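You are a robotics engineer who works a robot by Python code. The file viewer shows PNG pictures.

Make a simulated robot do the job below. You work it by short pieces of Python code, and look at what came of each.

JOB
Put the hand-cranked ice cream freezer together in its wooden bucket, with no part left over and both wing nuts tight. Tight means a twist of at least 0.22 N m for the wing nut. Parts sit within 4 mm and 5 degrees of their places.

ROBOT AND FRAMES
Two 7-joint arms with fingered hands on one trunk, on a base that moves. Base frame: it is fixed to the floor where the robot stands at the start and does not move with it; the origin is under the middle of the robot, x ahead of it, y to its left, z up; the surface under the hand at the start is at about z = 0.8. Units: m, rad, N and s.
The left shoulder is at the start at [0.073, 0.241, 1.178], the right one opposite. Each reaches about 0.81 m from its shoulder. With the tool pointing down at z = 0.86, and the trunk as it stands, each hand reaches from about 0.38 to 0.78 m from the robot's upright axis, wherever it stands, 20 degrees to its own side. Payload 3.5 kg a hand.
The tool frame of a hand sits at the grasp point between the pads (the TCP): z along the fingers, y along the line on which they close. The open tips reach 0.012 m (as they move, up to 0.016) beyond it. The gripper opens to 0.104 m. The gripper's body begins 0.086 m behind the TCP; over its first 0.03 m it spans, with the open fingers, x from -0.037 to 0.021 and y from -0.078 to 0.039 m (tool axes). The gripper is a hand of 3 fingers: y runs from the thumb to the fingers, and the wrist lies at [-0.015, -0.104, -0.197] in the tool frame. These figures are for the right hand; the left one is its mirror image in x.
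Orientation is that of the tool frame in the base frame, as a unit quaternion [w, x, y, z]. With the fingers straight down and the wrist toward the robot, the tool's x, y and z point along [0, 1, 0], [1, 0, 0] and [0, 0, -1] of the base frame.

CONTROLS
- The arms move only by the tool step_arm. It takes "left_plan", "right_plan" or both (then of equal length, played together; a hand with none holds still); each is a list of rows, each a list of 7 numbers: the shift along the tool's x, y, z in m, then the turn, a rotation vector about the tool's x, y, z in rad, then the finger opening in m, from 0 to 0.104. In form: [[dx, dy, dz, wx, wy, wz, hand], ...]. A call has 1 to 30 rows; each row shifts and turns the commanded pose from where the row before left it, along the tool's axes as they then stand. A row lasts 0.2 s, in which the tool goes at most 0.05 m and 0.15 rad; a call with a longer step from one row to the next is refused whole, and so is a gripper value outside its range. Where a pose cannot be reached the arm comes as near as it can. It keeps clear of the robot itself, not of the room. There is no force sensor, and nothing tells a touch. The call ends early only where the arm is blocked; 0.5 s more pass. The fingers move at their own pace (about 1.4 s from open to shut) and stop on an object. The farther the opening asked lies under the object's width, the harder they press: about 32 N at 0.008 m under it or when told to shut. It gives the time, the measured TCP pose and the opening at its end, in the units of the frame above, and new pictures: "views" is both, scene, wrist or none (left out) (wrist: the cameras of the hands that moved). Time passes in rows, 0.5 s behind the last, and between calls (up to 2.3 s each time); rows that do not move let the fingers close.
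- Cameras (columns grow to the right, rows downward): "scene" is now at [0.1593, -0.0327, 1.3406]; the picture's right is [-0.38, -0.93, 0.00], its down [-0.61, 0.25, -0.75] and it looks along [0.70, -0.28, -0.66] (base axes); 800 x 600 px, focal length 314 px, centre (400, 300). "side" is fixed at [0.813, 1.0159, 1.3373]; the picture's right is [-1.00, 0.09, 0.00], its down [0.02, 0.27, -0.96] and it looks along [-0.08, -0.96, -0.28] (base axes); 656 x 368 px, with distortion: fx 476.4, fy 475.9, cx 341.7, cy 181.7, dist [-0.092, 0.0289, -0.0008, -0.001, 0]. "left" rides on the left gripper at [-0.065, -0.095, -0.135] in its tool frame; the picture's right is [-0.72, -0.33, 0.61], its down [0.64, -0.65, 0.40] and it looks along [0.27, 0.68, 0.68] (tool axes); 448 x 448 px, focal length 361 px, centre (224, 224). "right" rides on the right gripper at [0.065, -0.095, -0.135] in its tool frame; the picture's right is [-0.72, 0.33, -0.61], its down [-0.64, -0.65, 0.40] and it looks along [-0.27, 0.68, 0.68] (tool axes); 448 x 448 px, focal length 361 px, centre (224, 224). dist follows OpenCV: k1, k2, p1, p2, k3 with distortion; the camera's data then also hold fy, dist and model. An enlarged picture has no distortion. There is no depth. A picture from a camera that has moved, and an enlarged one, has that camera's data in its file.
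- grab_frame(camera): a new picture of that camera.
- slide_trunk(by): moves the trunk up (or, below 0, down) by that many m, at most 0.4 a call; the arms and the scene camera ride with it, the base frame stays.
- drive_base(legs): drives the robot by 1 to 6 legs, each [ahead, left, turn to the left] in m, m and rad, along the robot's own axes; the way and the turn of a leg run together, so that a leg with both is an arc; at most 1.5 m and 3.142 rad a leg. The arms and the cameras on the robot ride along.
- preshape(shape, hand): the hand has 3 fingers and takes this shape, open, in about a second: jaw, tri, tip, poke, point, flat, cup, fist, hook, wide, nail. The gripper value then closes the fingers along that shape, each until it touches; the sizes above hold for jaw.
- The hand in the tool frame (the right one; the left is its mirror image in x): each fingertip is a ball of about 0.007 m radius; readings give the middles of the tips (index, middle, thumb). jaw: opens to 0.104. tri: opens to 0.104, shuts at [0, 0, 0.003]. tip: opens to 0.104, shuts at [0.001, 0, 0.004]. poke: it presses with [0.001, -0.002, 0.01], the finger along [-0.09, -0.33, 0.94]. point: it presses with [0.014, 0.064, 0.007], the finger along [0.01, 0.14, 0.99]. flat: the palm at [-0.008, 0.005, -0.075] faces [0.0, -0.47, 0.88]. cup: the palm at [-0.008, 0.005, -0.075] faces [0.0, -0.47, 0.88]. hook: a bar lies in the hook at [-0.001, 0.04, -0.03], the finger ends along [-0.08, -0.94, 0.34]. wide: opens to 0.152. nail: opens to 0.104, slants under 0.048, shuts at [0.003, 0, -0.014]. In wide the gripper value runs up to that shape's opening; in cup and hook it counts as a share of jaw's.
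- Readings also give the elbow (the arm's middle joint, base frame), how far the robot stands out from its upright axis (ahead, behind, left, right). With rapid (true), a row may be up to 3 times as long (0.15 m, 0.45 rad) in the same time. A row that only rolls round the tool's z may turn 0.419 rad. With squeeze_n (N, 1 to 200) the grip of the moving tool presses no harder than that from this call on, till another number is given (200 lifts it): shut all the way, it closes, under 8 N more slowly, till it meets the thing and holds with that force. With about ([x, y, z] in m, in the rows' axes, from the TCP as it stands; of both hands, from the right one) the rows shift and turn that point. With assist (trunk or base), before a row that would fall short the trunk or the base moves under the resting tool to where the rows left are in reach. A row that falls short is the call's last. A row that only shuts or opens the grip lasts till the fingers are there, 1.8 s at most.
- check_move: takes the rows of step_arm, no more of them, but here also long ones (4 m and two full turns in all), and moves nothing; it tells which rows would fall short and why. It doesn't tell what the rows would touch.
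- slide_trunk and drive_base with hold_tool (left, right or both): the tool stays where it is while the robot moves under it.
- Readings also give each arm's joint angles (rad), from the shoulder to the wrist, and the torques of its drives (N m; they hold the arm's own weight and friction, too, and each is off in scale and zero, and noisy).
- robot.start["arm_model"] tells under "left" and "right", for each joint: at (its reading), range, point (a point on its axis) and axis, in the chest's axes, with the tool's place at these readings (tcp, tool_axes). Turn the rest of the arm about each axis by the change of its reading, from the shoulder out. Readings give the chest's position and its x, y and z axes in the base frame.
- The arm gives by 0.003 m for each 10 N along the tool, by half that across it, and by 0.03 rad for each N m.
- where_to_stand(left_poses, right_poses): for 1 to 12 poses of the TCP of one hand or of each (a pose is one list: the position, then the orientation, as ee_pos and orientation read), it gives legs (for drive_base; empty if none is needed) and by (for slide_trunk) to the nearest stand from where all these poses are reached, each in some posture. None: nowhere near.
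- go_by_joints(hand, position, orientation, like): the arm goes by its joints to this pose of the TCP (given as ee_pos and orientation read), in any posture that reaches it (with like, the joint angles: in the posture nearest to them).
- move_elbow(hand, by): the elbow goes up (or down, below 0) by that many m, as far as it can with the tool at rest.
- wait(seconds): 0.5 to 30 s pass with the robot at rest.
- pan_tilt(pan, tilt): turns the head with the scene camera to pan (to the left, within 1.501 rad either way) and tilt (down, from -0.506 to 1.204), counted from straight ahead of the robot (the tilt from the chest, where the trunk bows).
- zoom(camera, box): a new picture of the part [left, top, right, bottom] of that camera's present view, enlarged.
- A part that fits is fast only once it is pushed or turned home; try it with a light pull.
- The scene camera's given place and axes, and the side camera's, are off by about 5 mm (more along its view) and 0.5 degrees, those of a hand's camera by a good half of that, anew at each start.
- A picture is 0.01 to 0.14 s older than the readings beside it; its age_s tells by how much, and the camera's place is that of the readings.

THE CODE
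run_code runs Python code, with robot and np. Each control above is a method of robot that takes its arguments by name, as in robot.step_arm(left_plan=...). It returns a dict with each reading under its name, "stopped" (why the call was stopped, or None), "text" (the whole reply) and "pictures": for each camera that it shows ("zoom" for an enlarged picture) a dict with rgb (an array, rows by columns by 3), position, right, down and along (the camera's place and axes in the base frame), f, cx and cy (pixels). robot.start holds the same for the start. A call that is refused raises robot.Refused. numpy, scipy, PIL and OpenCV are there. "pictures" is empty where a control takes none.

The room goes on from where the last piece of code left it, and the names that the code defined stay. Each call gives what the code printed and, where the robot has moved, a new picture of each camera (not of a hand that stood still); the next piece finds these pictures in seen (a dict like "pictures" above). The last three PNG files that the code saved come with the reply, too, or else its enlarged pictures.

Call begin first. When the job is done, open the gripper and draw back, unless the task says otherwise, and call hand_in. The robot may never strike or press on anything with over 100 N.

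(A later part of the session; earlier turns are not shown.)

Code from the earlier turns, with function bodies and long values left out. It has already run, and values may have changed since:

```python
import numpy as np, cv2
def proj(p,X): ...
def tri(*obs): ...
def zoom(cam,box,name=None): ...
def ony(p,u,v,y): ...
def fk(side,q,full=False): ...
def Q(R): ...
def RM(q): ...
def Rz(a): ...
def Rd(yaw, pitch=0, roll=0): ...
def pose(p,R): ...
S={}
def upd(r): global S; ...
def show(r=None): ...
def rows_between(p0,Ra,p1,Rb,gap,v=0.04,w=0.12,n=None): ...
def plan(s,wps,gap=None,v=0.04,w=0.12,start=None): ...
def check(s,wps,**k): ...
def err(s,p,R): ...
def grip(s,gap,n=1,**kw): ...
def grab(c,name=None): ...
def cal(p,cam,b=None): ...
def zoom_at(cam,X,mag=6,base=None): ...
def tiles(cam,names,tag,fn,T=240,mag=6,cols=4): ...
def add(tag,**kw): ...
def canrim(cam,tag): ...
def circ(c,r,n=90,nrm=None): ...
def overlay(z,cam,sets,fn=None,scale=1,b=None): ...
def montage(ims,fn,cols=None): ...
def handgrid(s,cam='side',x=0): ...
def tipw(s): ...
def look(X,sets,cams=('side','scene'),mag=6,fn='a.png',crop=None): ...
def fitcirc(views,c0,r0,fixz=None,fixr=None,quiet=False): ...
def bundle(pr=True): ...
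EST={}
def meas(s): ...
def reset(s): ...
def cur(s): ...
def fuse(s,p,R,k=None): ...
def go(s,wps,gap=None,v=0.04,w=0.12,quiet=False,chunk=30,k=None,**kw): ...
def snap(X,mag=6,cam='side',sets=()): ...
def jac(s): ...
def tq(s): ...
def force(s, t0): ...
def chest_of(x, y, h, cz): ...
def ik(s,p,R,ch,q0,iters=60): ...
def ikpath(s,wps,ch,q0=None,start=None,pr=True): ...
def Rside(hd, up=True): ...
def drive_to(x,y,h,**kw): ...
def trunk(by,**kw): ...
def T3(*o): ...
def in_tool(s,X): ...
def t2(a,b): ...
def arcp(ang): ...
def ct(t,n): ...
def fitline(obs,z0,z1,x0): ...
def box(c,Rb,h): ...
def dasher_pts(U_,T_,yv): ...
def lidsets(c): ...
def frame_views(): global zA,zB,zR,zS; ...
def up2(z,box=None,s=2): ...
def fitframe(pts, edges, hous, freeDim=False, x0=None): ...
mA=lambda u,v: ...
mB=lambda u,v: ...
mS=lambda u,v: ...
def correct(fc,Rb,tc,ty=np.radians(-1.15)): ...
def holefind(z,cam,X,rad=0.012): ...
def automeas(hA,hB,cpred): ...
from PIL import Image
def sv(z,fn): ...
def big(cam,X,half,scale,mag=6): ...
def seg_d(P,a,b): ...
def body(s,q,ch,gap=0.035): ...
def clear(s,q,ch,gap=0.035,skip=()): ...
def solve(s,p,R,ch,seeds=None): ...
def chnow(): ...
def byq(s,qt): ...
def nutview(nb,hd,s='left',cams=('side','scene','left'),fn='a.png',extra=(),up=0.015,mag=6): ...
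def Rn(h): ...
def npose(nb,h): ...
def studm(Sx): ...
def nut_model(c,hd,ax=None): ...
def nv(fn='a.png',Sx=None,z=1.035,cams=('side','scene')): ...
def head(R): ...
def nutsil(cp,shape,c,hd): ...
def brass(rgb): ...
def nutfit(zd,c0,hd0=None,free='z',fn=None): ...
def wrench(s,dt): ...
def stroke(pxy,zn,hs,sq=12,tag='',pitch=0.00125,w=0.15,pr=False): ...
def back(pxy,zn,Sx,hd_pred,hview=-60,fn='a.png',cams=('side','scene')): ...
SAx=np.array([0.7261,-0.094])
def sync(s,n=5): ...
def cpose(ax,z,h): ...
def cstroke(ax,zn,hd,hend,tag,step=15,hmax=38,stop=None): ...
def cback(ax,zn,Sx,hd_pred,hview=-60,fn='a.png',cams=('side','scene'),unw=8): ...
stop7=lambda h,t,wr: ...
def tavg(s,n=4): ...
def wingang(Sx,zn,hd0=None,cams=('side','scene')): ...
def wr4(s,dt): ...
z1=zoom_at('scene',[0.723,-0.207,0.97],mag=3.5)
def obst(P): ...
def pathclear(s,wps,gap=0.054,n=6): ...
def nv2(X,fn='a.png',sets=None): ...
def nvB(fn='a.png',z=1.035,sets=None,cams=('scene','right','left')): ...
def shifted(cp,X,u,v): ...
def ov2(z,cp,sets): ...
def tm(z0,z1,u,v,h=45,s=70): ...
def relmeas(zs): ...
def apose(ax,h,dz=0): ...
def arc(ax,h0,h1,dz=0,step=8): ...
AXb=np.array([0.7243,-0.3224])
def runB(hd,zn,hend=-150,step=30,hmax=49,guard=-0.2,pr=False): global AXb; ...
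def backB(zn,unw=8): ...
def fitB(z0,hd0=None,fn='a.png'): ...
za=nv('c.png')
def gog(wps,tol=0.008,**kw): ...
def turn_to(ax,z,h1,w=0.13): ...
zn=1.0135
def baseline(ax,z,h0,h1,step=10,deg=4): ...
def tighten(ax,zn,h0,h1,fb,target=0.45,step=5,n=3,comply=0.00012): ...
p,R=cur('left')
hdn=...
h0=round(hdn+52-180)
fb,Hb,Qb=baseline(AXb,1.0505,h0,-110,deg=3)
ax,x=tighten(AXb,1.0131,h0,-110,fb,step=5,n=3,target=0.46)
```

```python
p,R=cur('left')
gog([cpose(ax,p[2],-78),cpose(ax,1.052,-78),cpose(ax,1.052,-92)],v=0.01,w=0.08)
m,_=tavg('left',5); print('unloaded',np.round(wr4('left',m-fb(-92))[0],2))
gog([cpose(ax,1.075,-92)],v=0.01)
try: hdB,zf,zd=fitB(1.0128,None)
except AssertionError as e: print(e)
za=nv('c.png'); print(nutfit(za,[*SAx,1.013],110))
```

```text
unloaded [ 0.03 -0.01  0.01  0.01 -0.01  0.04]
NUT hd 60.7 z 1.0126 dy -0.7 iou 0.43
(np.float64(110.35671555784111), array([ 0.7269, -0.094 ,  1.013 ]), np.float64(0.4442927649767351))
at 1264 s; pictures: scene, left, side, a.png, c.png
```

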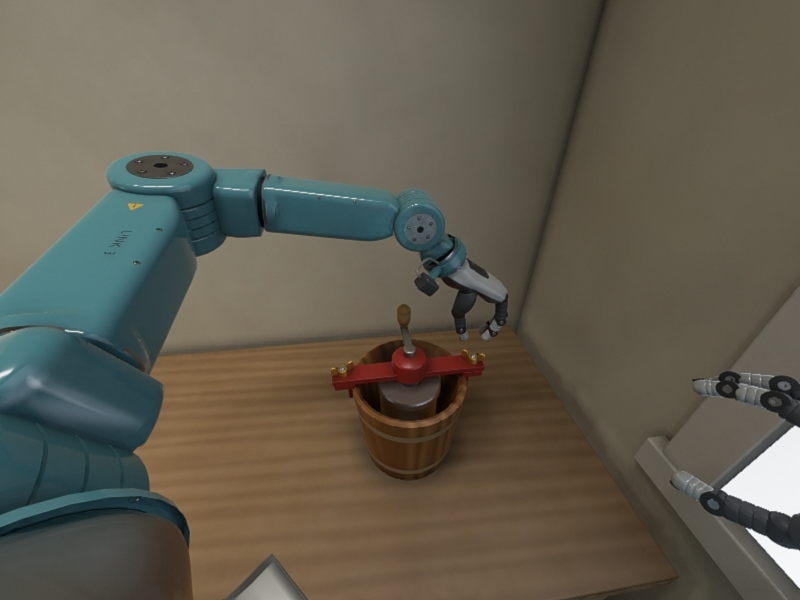

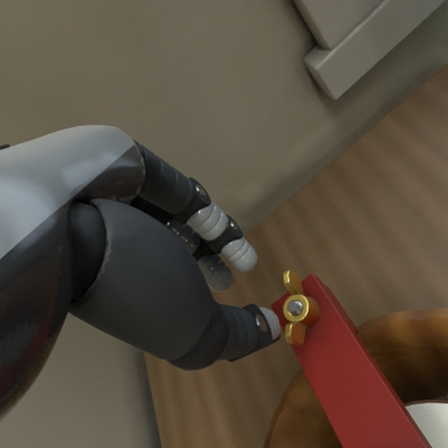

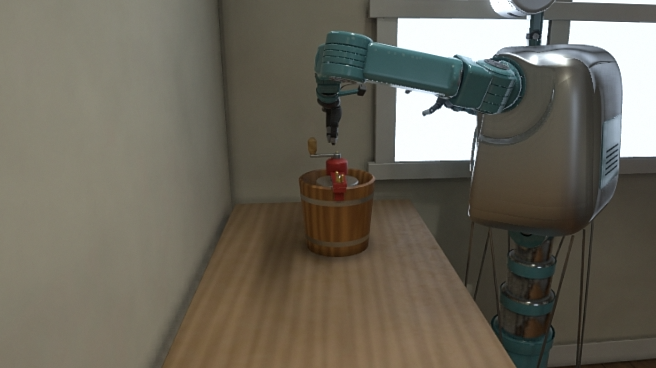

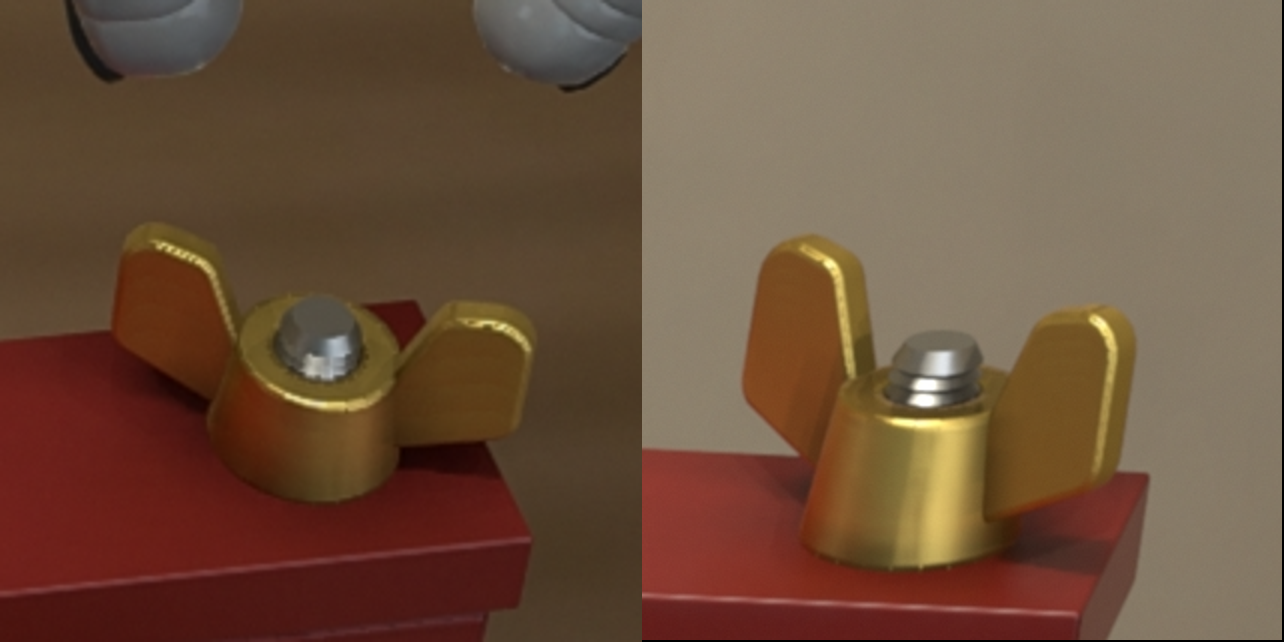

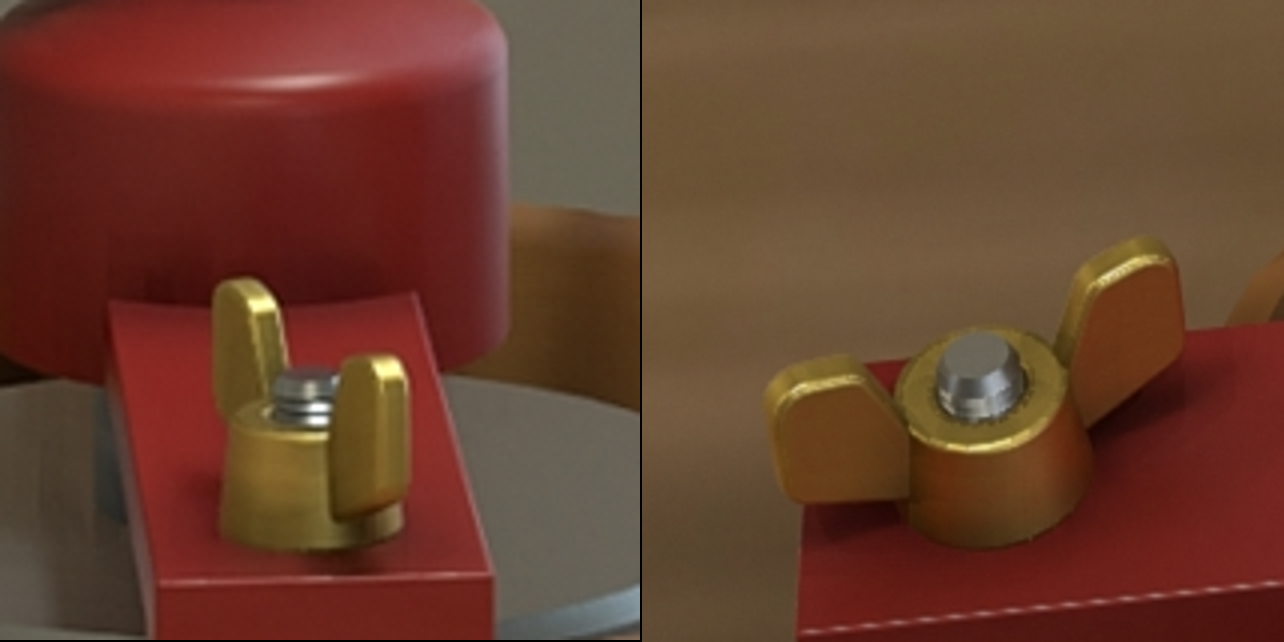

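```python
gog([(np.array([0.70,-0.31,1.15]),Rd(-80))],v=0.02,w=0.1)
upd(robot.move_elbow(hand='left',by=-0.05)); reset('left')
qr=np.array(S['right_joint angles']); x0,y0,h0=S['robot x, y, heading']
for st_ in [(x0,y0,h0,1.25),(0.16,-0.06,h0,1.25),(0.15,-0.04,-0.7,1.25),(0.15,-0.02,-0.6,1.25)]:
    ch=chest_of(*st_); print(st_,'right',clear('right',qr,ch,0.07))
    q=[1.7,1.1,-1.5,2.1,1.2,-1.1,0.8]
    for h in (-60,-40,-15):
        q,e,el=ik('left',np.array([*SAx,1.031]),Rd(h),ch,q); print('   ',h,round(e,4),np.round(q,2),np.round(el,2))
    q,e,el=ik('left',cur('left')[0],cur('left')[1],ch,S['left_joint angles']); print('    hold',round(e,4),np.round(q,2))
```

```text
(0.2162, -0.0837, -0.812, 1.25) right [(0.054, 'wallR', 'fore'), (0.059, 'wallR', 'fore')]
    -60 0.0001 [ 1.59  1.79 -1.59  2.41  1.22 -0.91  0.5 ] [0.62 0.28 1.25]
    -40 0.0001 [ 1.6   1.73 -1.6   2.51  0.95 -1.13  1.05] [0.64 0.26 1.25]
    -15 0.0107 [ 1.62  1.53 -1.6   2.51  0.87 -1.51  1.57] [0.67 0.22 1.25]
    hold 0.0 [ 1.97  0.97 -1.62  1.93  1.53 -1.11  0.45]
(0.16, -0.06, -0.812, 1.25) right [(0.077, 'wallR', 'fore'), (0.083, 'wallR', 'fore')]
    -60 0.0 [ 1.6   1.64 -1.57  2.18  1.3  -0.89  0.39] [0.6  0.27 1.25]
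    -40 0.0001 [ 1.59  1.6  -1.57  2.28  1.01 -1.08  0.94] [0.61 0.26 1.25]
    -15 0.0001 [ 1.6   1.47 -1.57  2.33  0.87 -1.44  1.47] [0.63 0.23 1.24]
    hold 0.0002 [ 1.93  0.9  -1.61  1.67  1.61 -1.09  0.23]
(0.15, -0.04, -0.7, 1.25) right [(0.075, 'wallR', 'fore'), (0.085, 'wallR', 'fore')]
    -60 0.0 [ 1.6   1.36 -1.56  2.03  1.29 -0.92  0.41] [0.6  0.27 1.24]
    -40 0.0001 [ 1.6   1.32 -1.57  2.13  1.02 -1.1   0.94] [0.61 0.26 1.24]
    -15 0.0001 [ 1.6   1.2  -1.56  2.16  0.88 -1.44  1.45] [0.63 0.23 1.24]
    hold 0.0002 [ 1.89  0.64 -1.6   1.41  1.66 -1.07  0.12]
(0.15, -0.02, -0.6, 1.25) right [(0.079, 'wallR', 'fore'), (0.093, 'wallR', 'fore')]
    -60 0.0 [ 1.61  1.12 -1.56  1.9   1.28 -0.93  0.43] [0.61 0.27 1.24]
    -40 0.0001 [ 1.62  1.08 -1.57  2.    1.02 -1.12  0.95] [0.61 0.26 1.24]
    -15 0.0001 [ 1.62  0.96 -1.57  2.01  0.88 -1.44  1.44] [0.62 0.23 1.24]
    hold 0.0001 [ 1.86  0.39 -1.57  1.16  1.7  -1.07  0.01]
at 1266 s; pictures: scene, left, side
```

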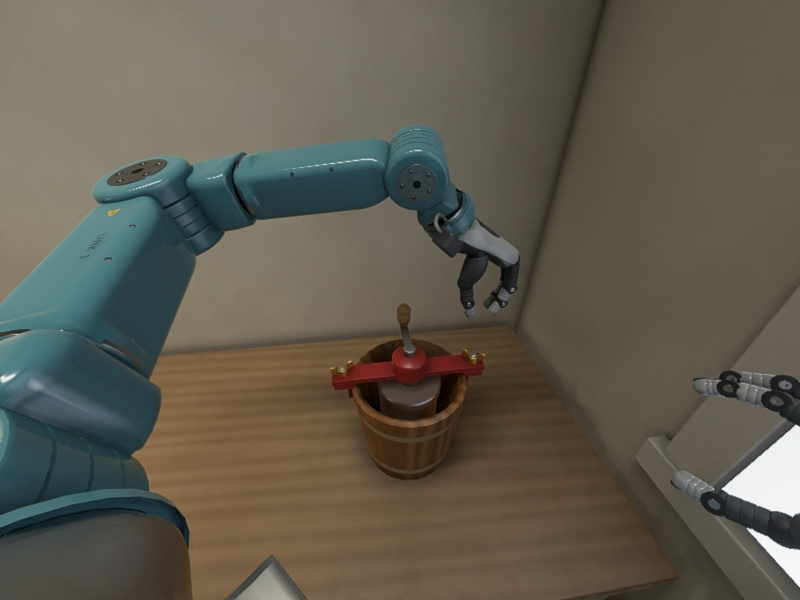

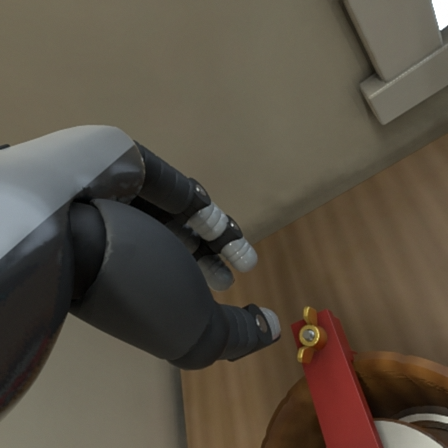

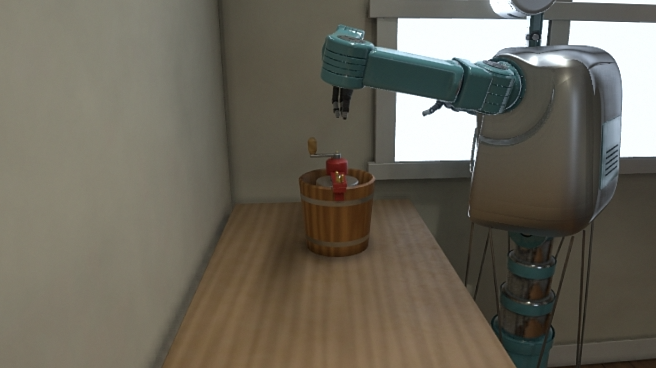

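```python
r=drive_to(0.15,-0.03,-0.7); print(r['stopped'],S['robot x, y, heading'],S['left_ee_pos'],clear('right',S['right_joint angles'],chnow(),0.07))
upd(robot.pan_tilt(pan=0.5,tilt=0.55)); sync('left',3)
AXa=np.array([0.7284,-0.0938])
wps=[(np.array([0.72,-0.09,1.15]),Rd(-60)),cpose(AXa,1.055,-60)]; pathclear('left',wps,gap=0.021)
gog(wps[:1],v=0.02,w=0.1); gog(wps[1:],v=0.012); sync('left',5); gog(wps[1:],v=0.004)
zd=nv('a.png'); print(nutfit(zd,[*SAx,1.013],110))
montage([overlay(z,k,[np.array(tipw('left'))]) for k,z in zd.items()],'a.png')
```

```text
drive took 1.9
None [0.1485, -0.0307, -0.7] [0.6552, -0.2, 1.1481] [(0.087, 'wallR', 'fore'), (0.097, 'wallR', 'fore')]
sync [ 0.6556 -0.199   1.1471] sd [0.2 0.6 0.1]
[ 0.72 -0.09  1.15] ikerr 0.0 elb [0.606 0.27  1.283] [(0.09, 'crank', 'fing'), (0.09, 'crank', 'fing'), (0.091, 'housing', 'fing')]
[ 0.731 -0.092  1.055] ikerr 0.0 elb [0.607 0.272 1.26 ] [(0.023, 'nutA', 'fing'), (0.029, 'nutA', 'thumb'), (0.037, 'nutA', 'fing')]
sync [ 0.7292 -0.0914  1.0554] sd [0.4 0.7 0.7]
(np.float64(110.41457795084318), array([ 0.7269, -0.094 ,  1.013 ]), np.float64(0.4748242797292925))
at 1278 s; pictures: scene, right, left, side, a.png
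```

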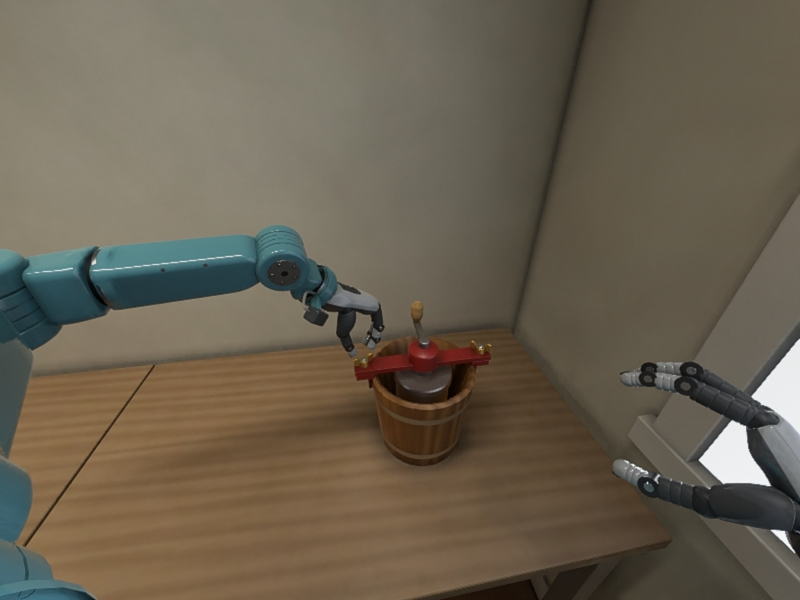

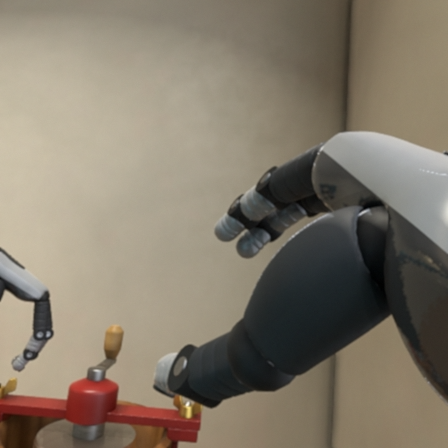

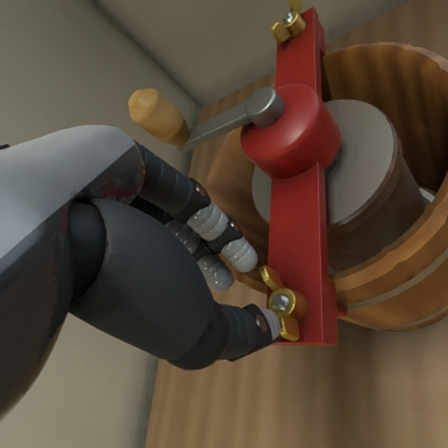

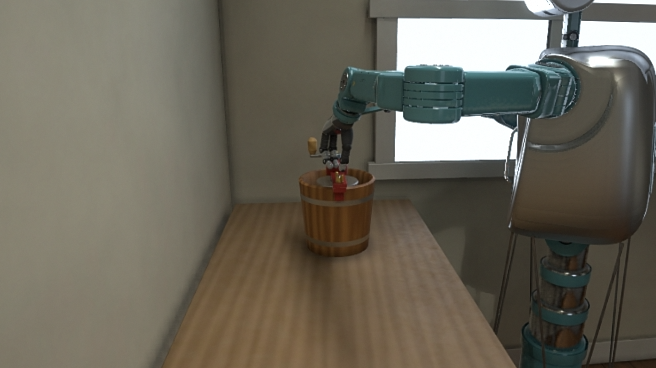

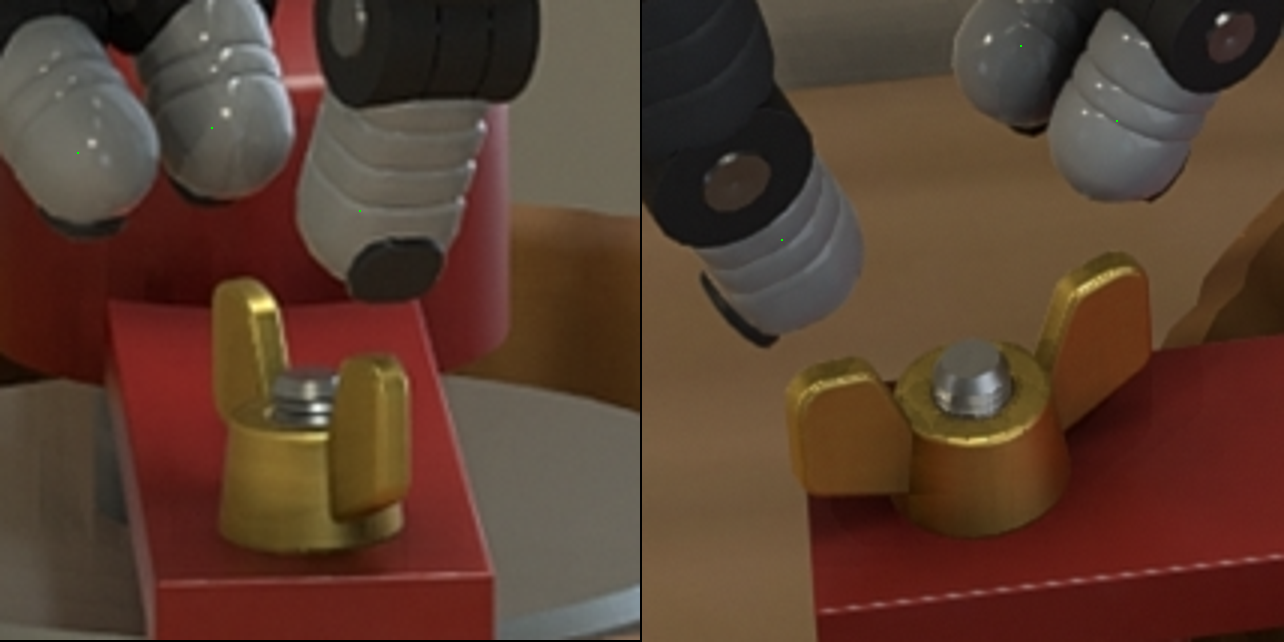

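```python
AXa=np.array([0.7274,-0.0938])
fb,Hb,Qb=baseline(AXa,1.0505,-16,-56,step=5,deg=2)
ax,x=tighten(AXa,1.013,-16,-52,fb,step=2,n=3,target=0.33)
zl=nv('b.png')
p,R=cur('left'); h=head(R)
gog([cpose(ax,p[2],h+14),cpose(ax,1.055,h+14),cpose(ax,1.07,-60)],v=0.01,w=0.1)
zd=nv('a.png'); print(nutfit(zd,[*SAx,1.013],110))
```

```text
resid [0.068 0.078 0.046 0.066 0.015 0.025 0.011] err [ 1.1 -0.5  0.7]
start F [ 1.2 -0.8 -1.3] [ 1.79  1.16 -1.79  2.12  0.91 -1.36  1.48]
 h -18 F [ 0.3 -0.2 -0.5] Mz -0.03 dt7 0.02 err [ 0.4  0.4 -0.9] 0.0 gap 0.0186
 h -20 F [ 0.3 -0.3 -0.5] Mz -0.01 dt7 0.0 err [ 0.4  0.5 -0.8] 0.3 gap 0.0186
 h -22 F [ 0.5 -0.  -0.3] Mz -0.01 dt7 0.01 err [ 0.2  2.  -1. ] 0.2 gap 0.0186
 h -24 F [ 0.3 -0.2 -0.4] Mz 0.0 dt7 -0.0 err [ 0.1  2.1 -1. ] 0.3 gap 0.0186
 h -26 F [ 0.5 -0.2 -0.4] Mz -0.03 dt7 0.01 err [0.1 0.5 0.3] 0.3 gap 0.0186
 h -28 F [ 0.2 -0.1 -0.2] Mz -0.02 dt7 0.01 err [0.1 0.7 0.3] 0.3 gap 0.0186
 h -30 F [ 0.3 -0.3 -0.2] Mz 0.04 dt7 -0.03 err [0.  0.7 0.3] 0.4 gap 0.0186
 h -32 F [ 0.9  0.4 -0.4] Mz 0.01 dt7 0.02 err [ 1.5  1.3 -0.5] 0.4 gap 0.0223
 h -34 F [ 1.2  0.7 -1. ] Mz 0.03 dt7 0.02 err [ 0.7  0.5 -0.6] 0.4 gap 0.0216
 h -36 F [ 1.2  0.7 -0.3] Mz 0.05 dt7 -0.01 err [ 0.5  0.6 -0.8] 0.4 gap 0.0231
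 h -38 F [ 1.2 -0.2  0. ] Mz 0.11 dt7 -0.08 err [ 0.8  0.8 -0.6] 0.6 gap 0.0193
 h -40 F [ 0.8  0.2 -0.9] Mz 0.22 dt7 -0.15 err [ 0.6 -0.1 -0.1] 0.7 gap 0.0218
 h -42 F [ 0.7  0.1 -0.1] Mz 0.32 dt7 -0.24 err [0.8 0.2 0. ] 0.9 gap 0.0215
 h -44 F [ 3.1  1.5 -0.5] Mz 0.34 dt7 -0.16 err [ 0.6  0.2 -0.1] 0.5 gap 0.0228
(np.float64(109.07380679993534), array([ 0.7269, -0.0945,  1.0127]), np.float64(0.4723198495983623))
at 1319 s; pictures: scene, left, side, b.png, a.png
```

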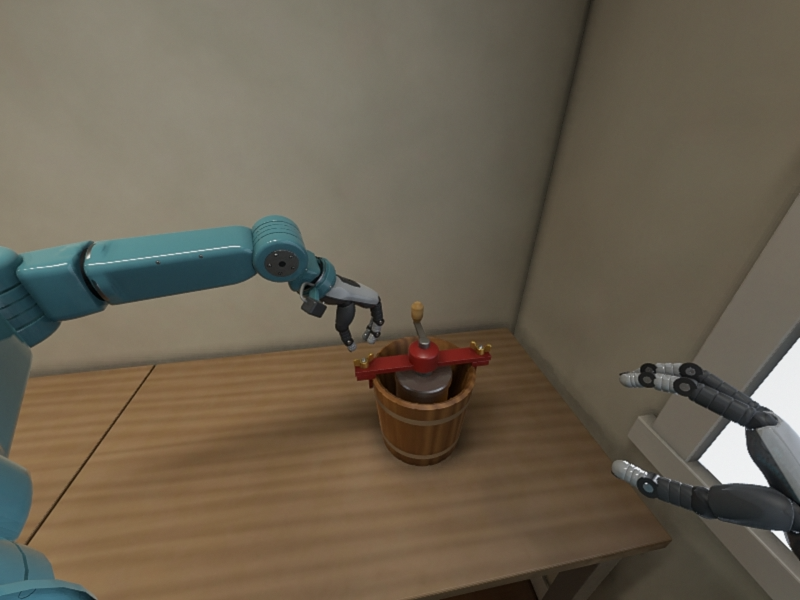

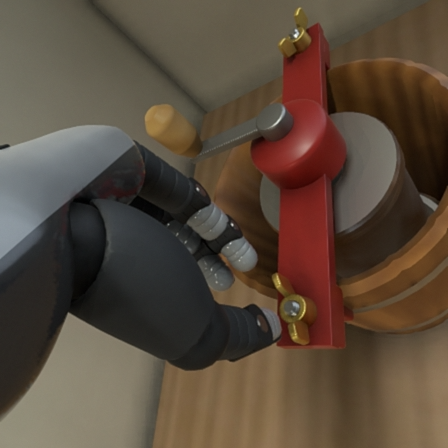

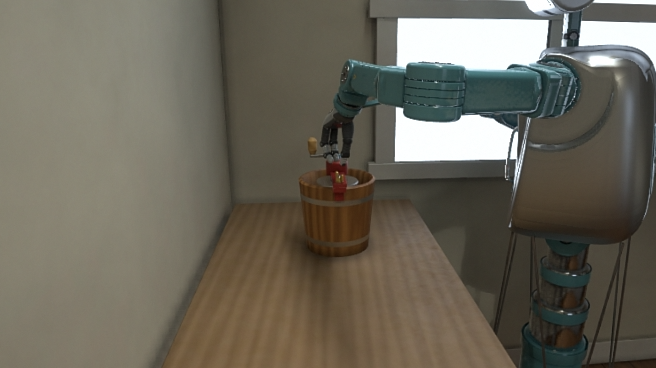

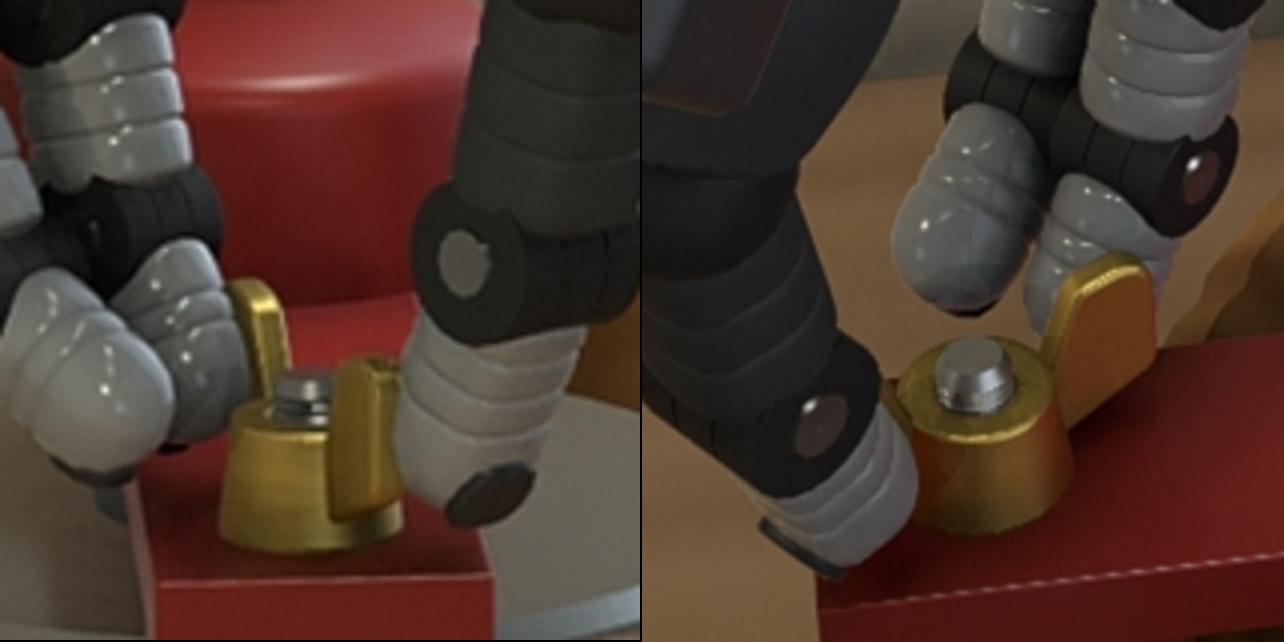

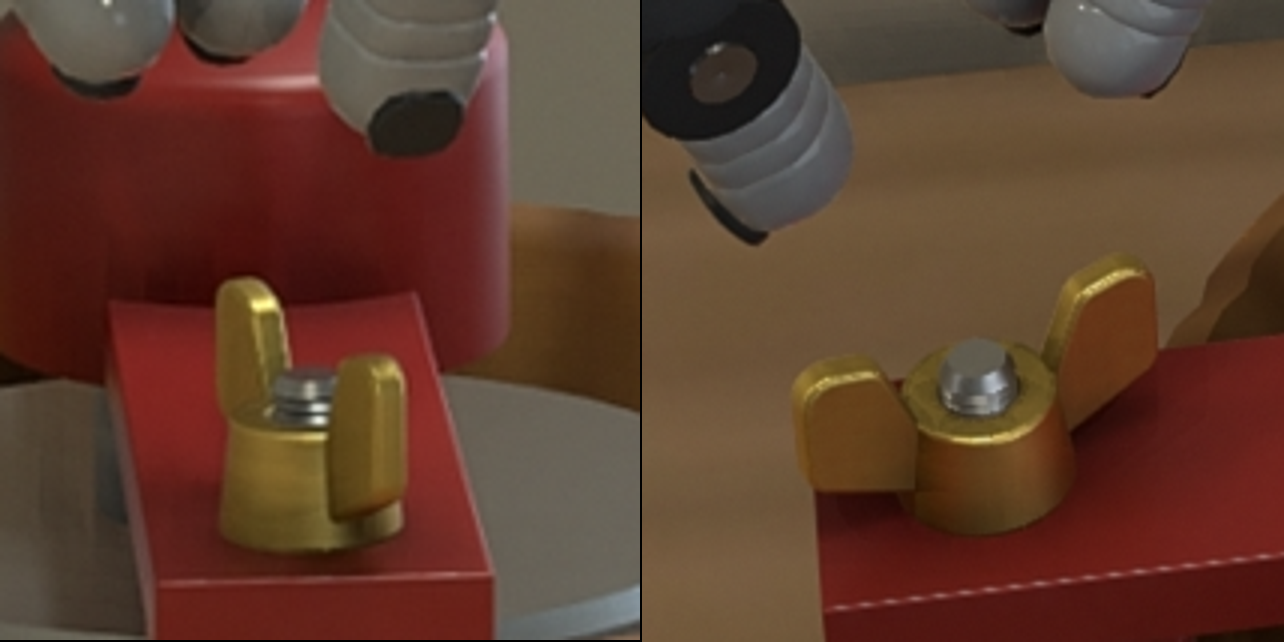

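```python
gog([(np.array([0.72,-0.06,1.16]),Rd(-60))],v=0.02,w=0.1)
zl=zoom_at('left',[0.723,-0.207,0.95],mag=1.5)
gog([(np.array([0.66,0.14,1.16]),Rd(-45))],v=0.03,w=0.1,tol=0.012)
grip('left',0.104,squeeze_n=200)
upd(robot.step_arm(right_plan=[[0,0,0,0,0,0,0.104]]))
upd(robot.wait(seconds=3))
C0=np.array([0.7240,-0.2082])
z1=zoom_at('scene',[*C0,0.96],mag=3.2); z2=zoom_at('side',[*C0,1.0],mag=5); z3=zoom_at('right',[*C0,1.0],mag=2.2)
sv(z1,'a.png'); montage([Image.fromarray(z2['rgb']),Image.fromarray(z3['rgb'])],'b.png'); sv(zl,'c.png')
print(S['left_ee_pos'],S['right_ee_pos'],S['left_finger_gap'],S['right_finger_gap'],clear('right',S['right_joint angles'],chnow(),0.104))
```

```text
left gap 0.099 tips [[-0.0059, 0.0585, 0.0031], [0.0108, 0.0586, 0.0042], [0.0008, -0.059, 0.0016]] pos [0.6579, 0.1376, 1.1614]
[0.6579, 0.1376, 1.1614] [0.4309, -0.3289, 1.1682] 0.099 0.0978 [(0.087, 'wallR', 'fore'), (0.097, 'wallR', 'fore')]
at 1336 s; pictures: scene, right, left, side, a.png, b.png, c.png
```

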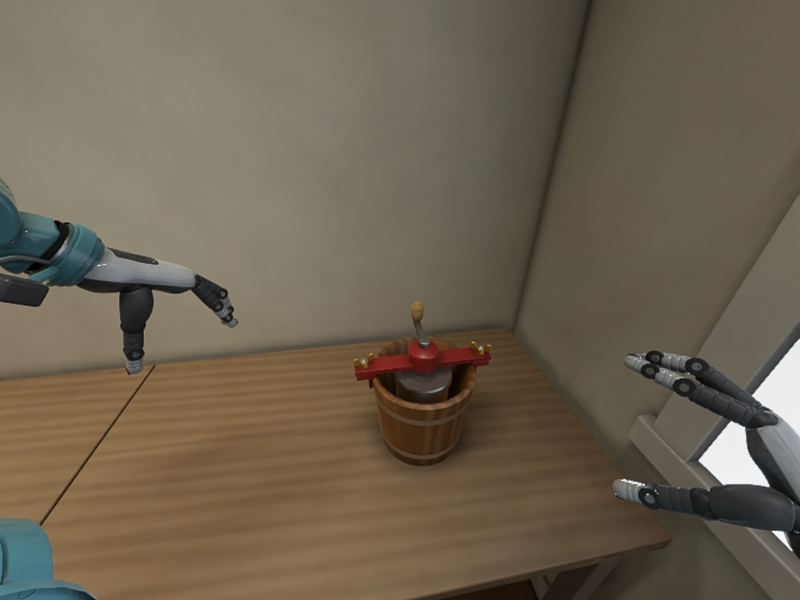

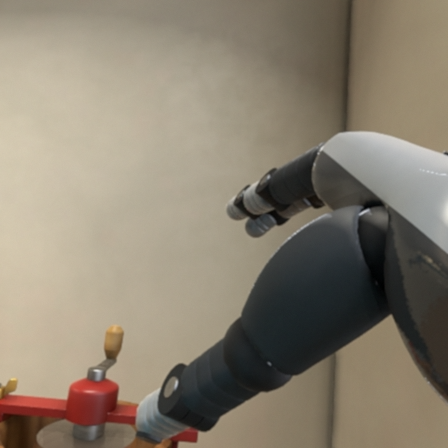

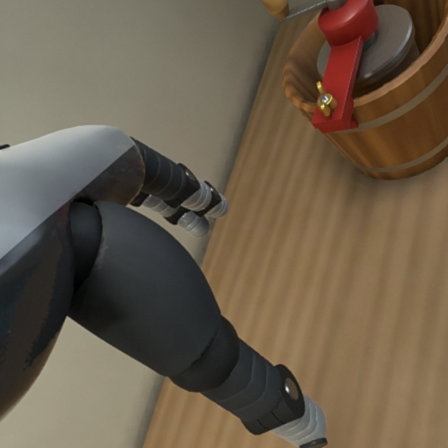

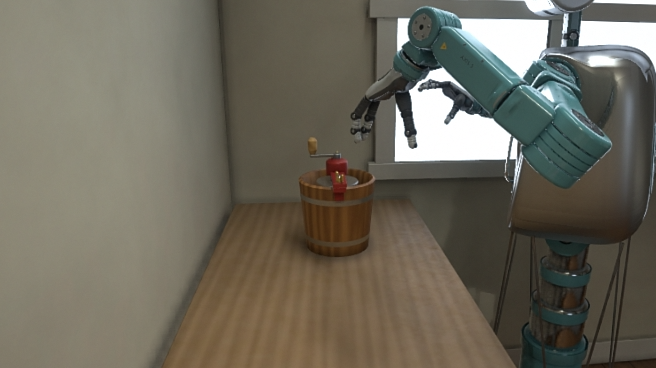

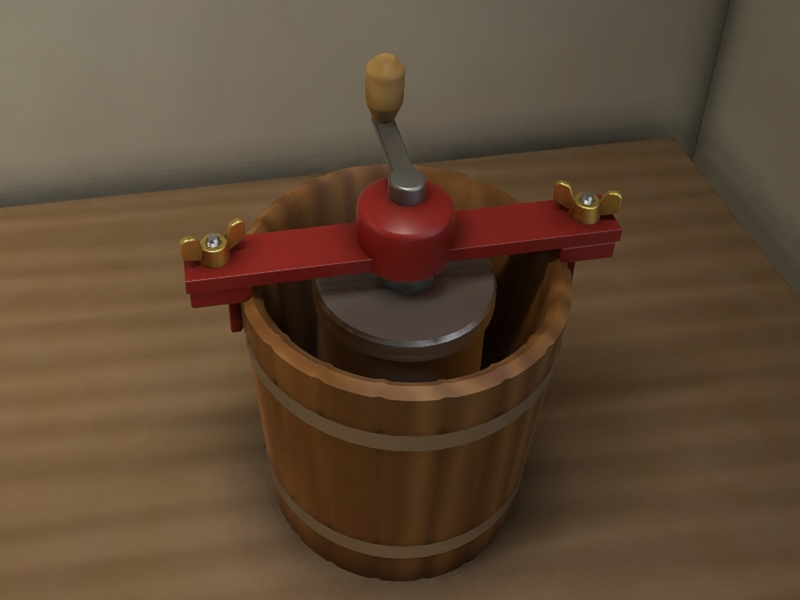

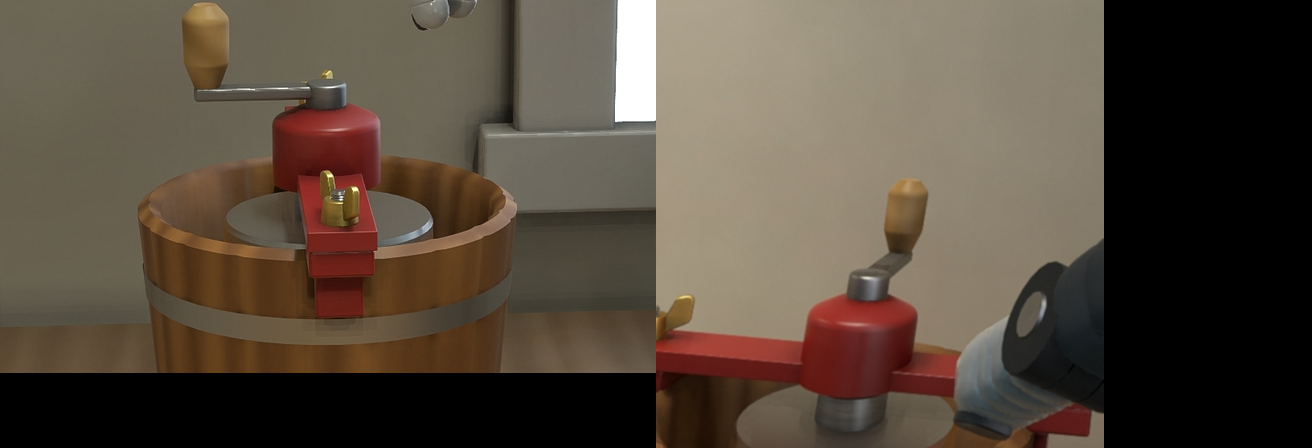

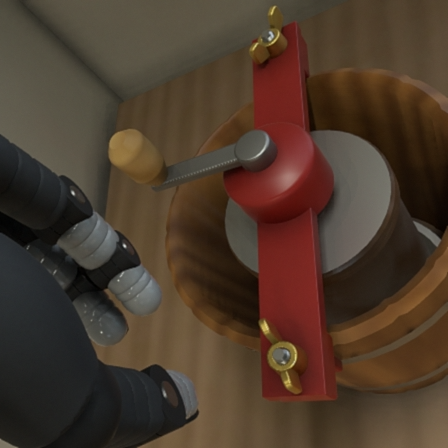

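```python
z2=zoom_at('side',[*C0,0.99],mag=6); z1=zoom_at('scene',[*C0,0.99],mag=5)
mid=(np.array([0.7269,-0.0942])+np.array([0.7215,-0.3227]))/2; print(mid)
sets=[circ([*mid,0.9835],0.0535),circ([*mid,0.9905],0.0985),[[0.7269,-0.0942,1.029],[0.7215,-0.3227,1.029],[*mid,1.061]]]
montage([overlay(z1,'scene',sets),overlay(z2,'side',sets,scale=1.5)],'a.png')
```

```text
[ 0.7242 -0.2084]
at 1338 s; pictures: a.png
```

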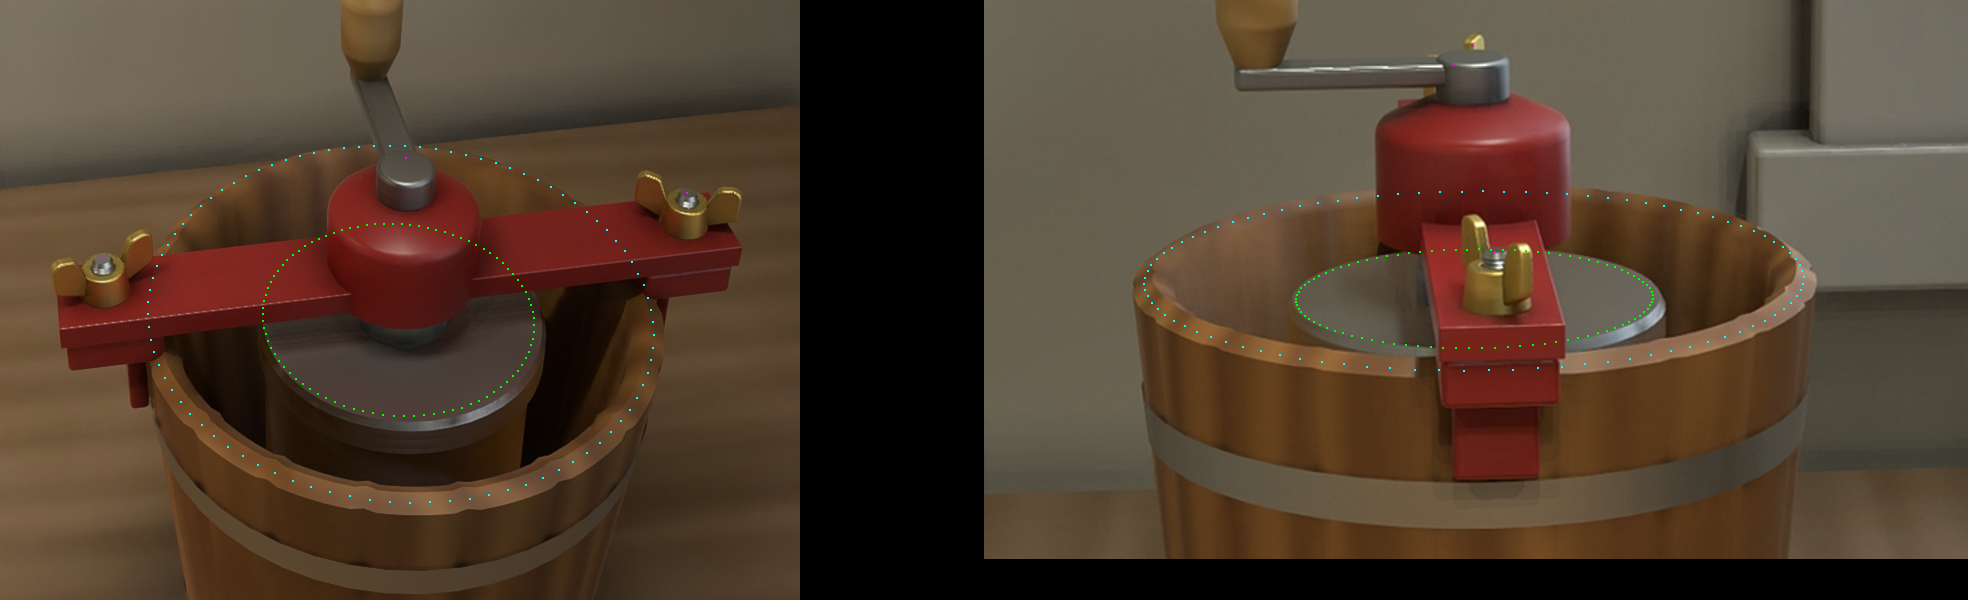

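Request:
hand_in()

```text
Handed in.
```

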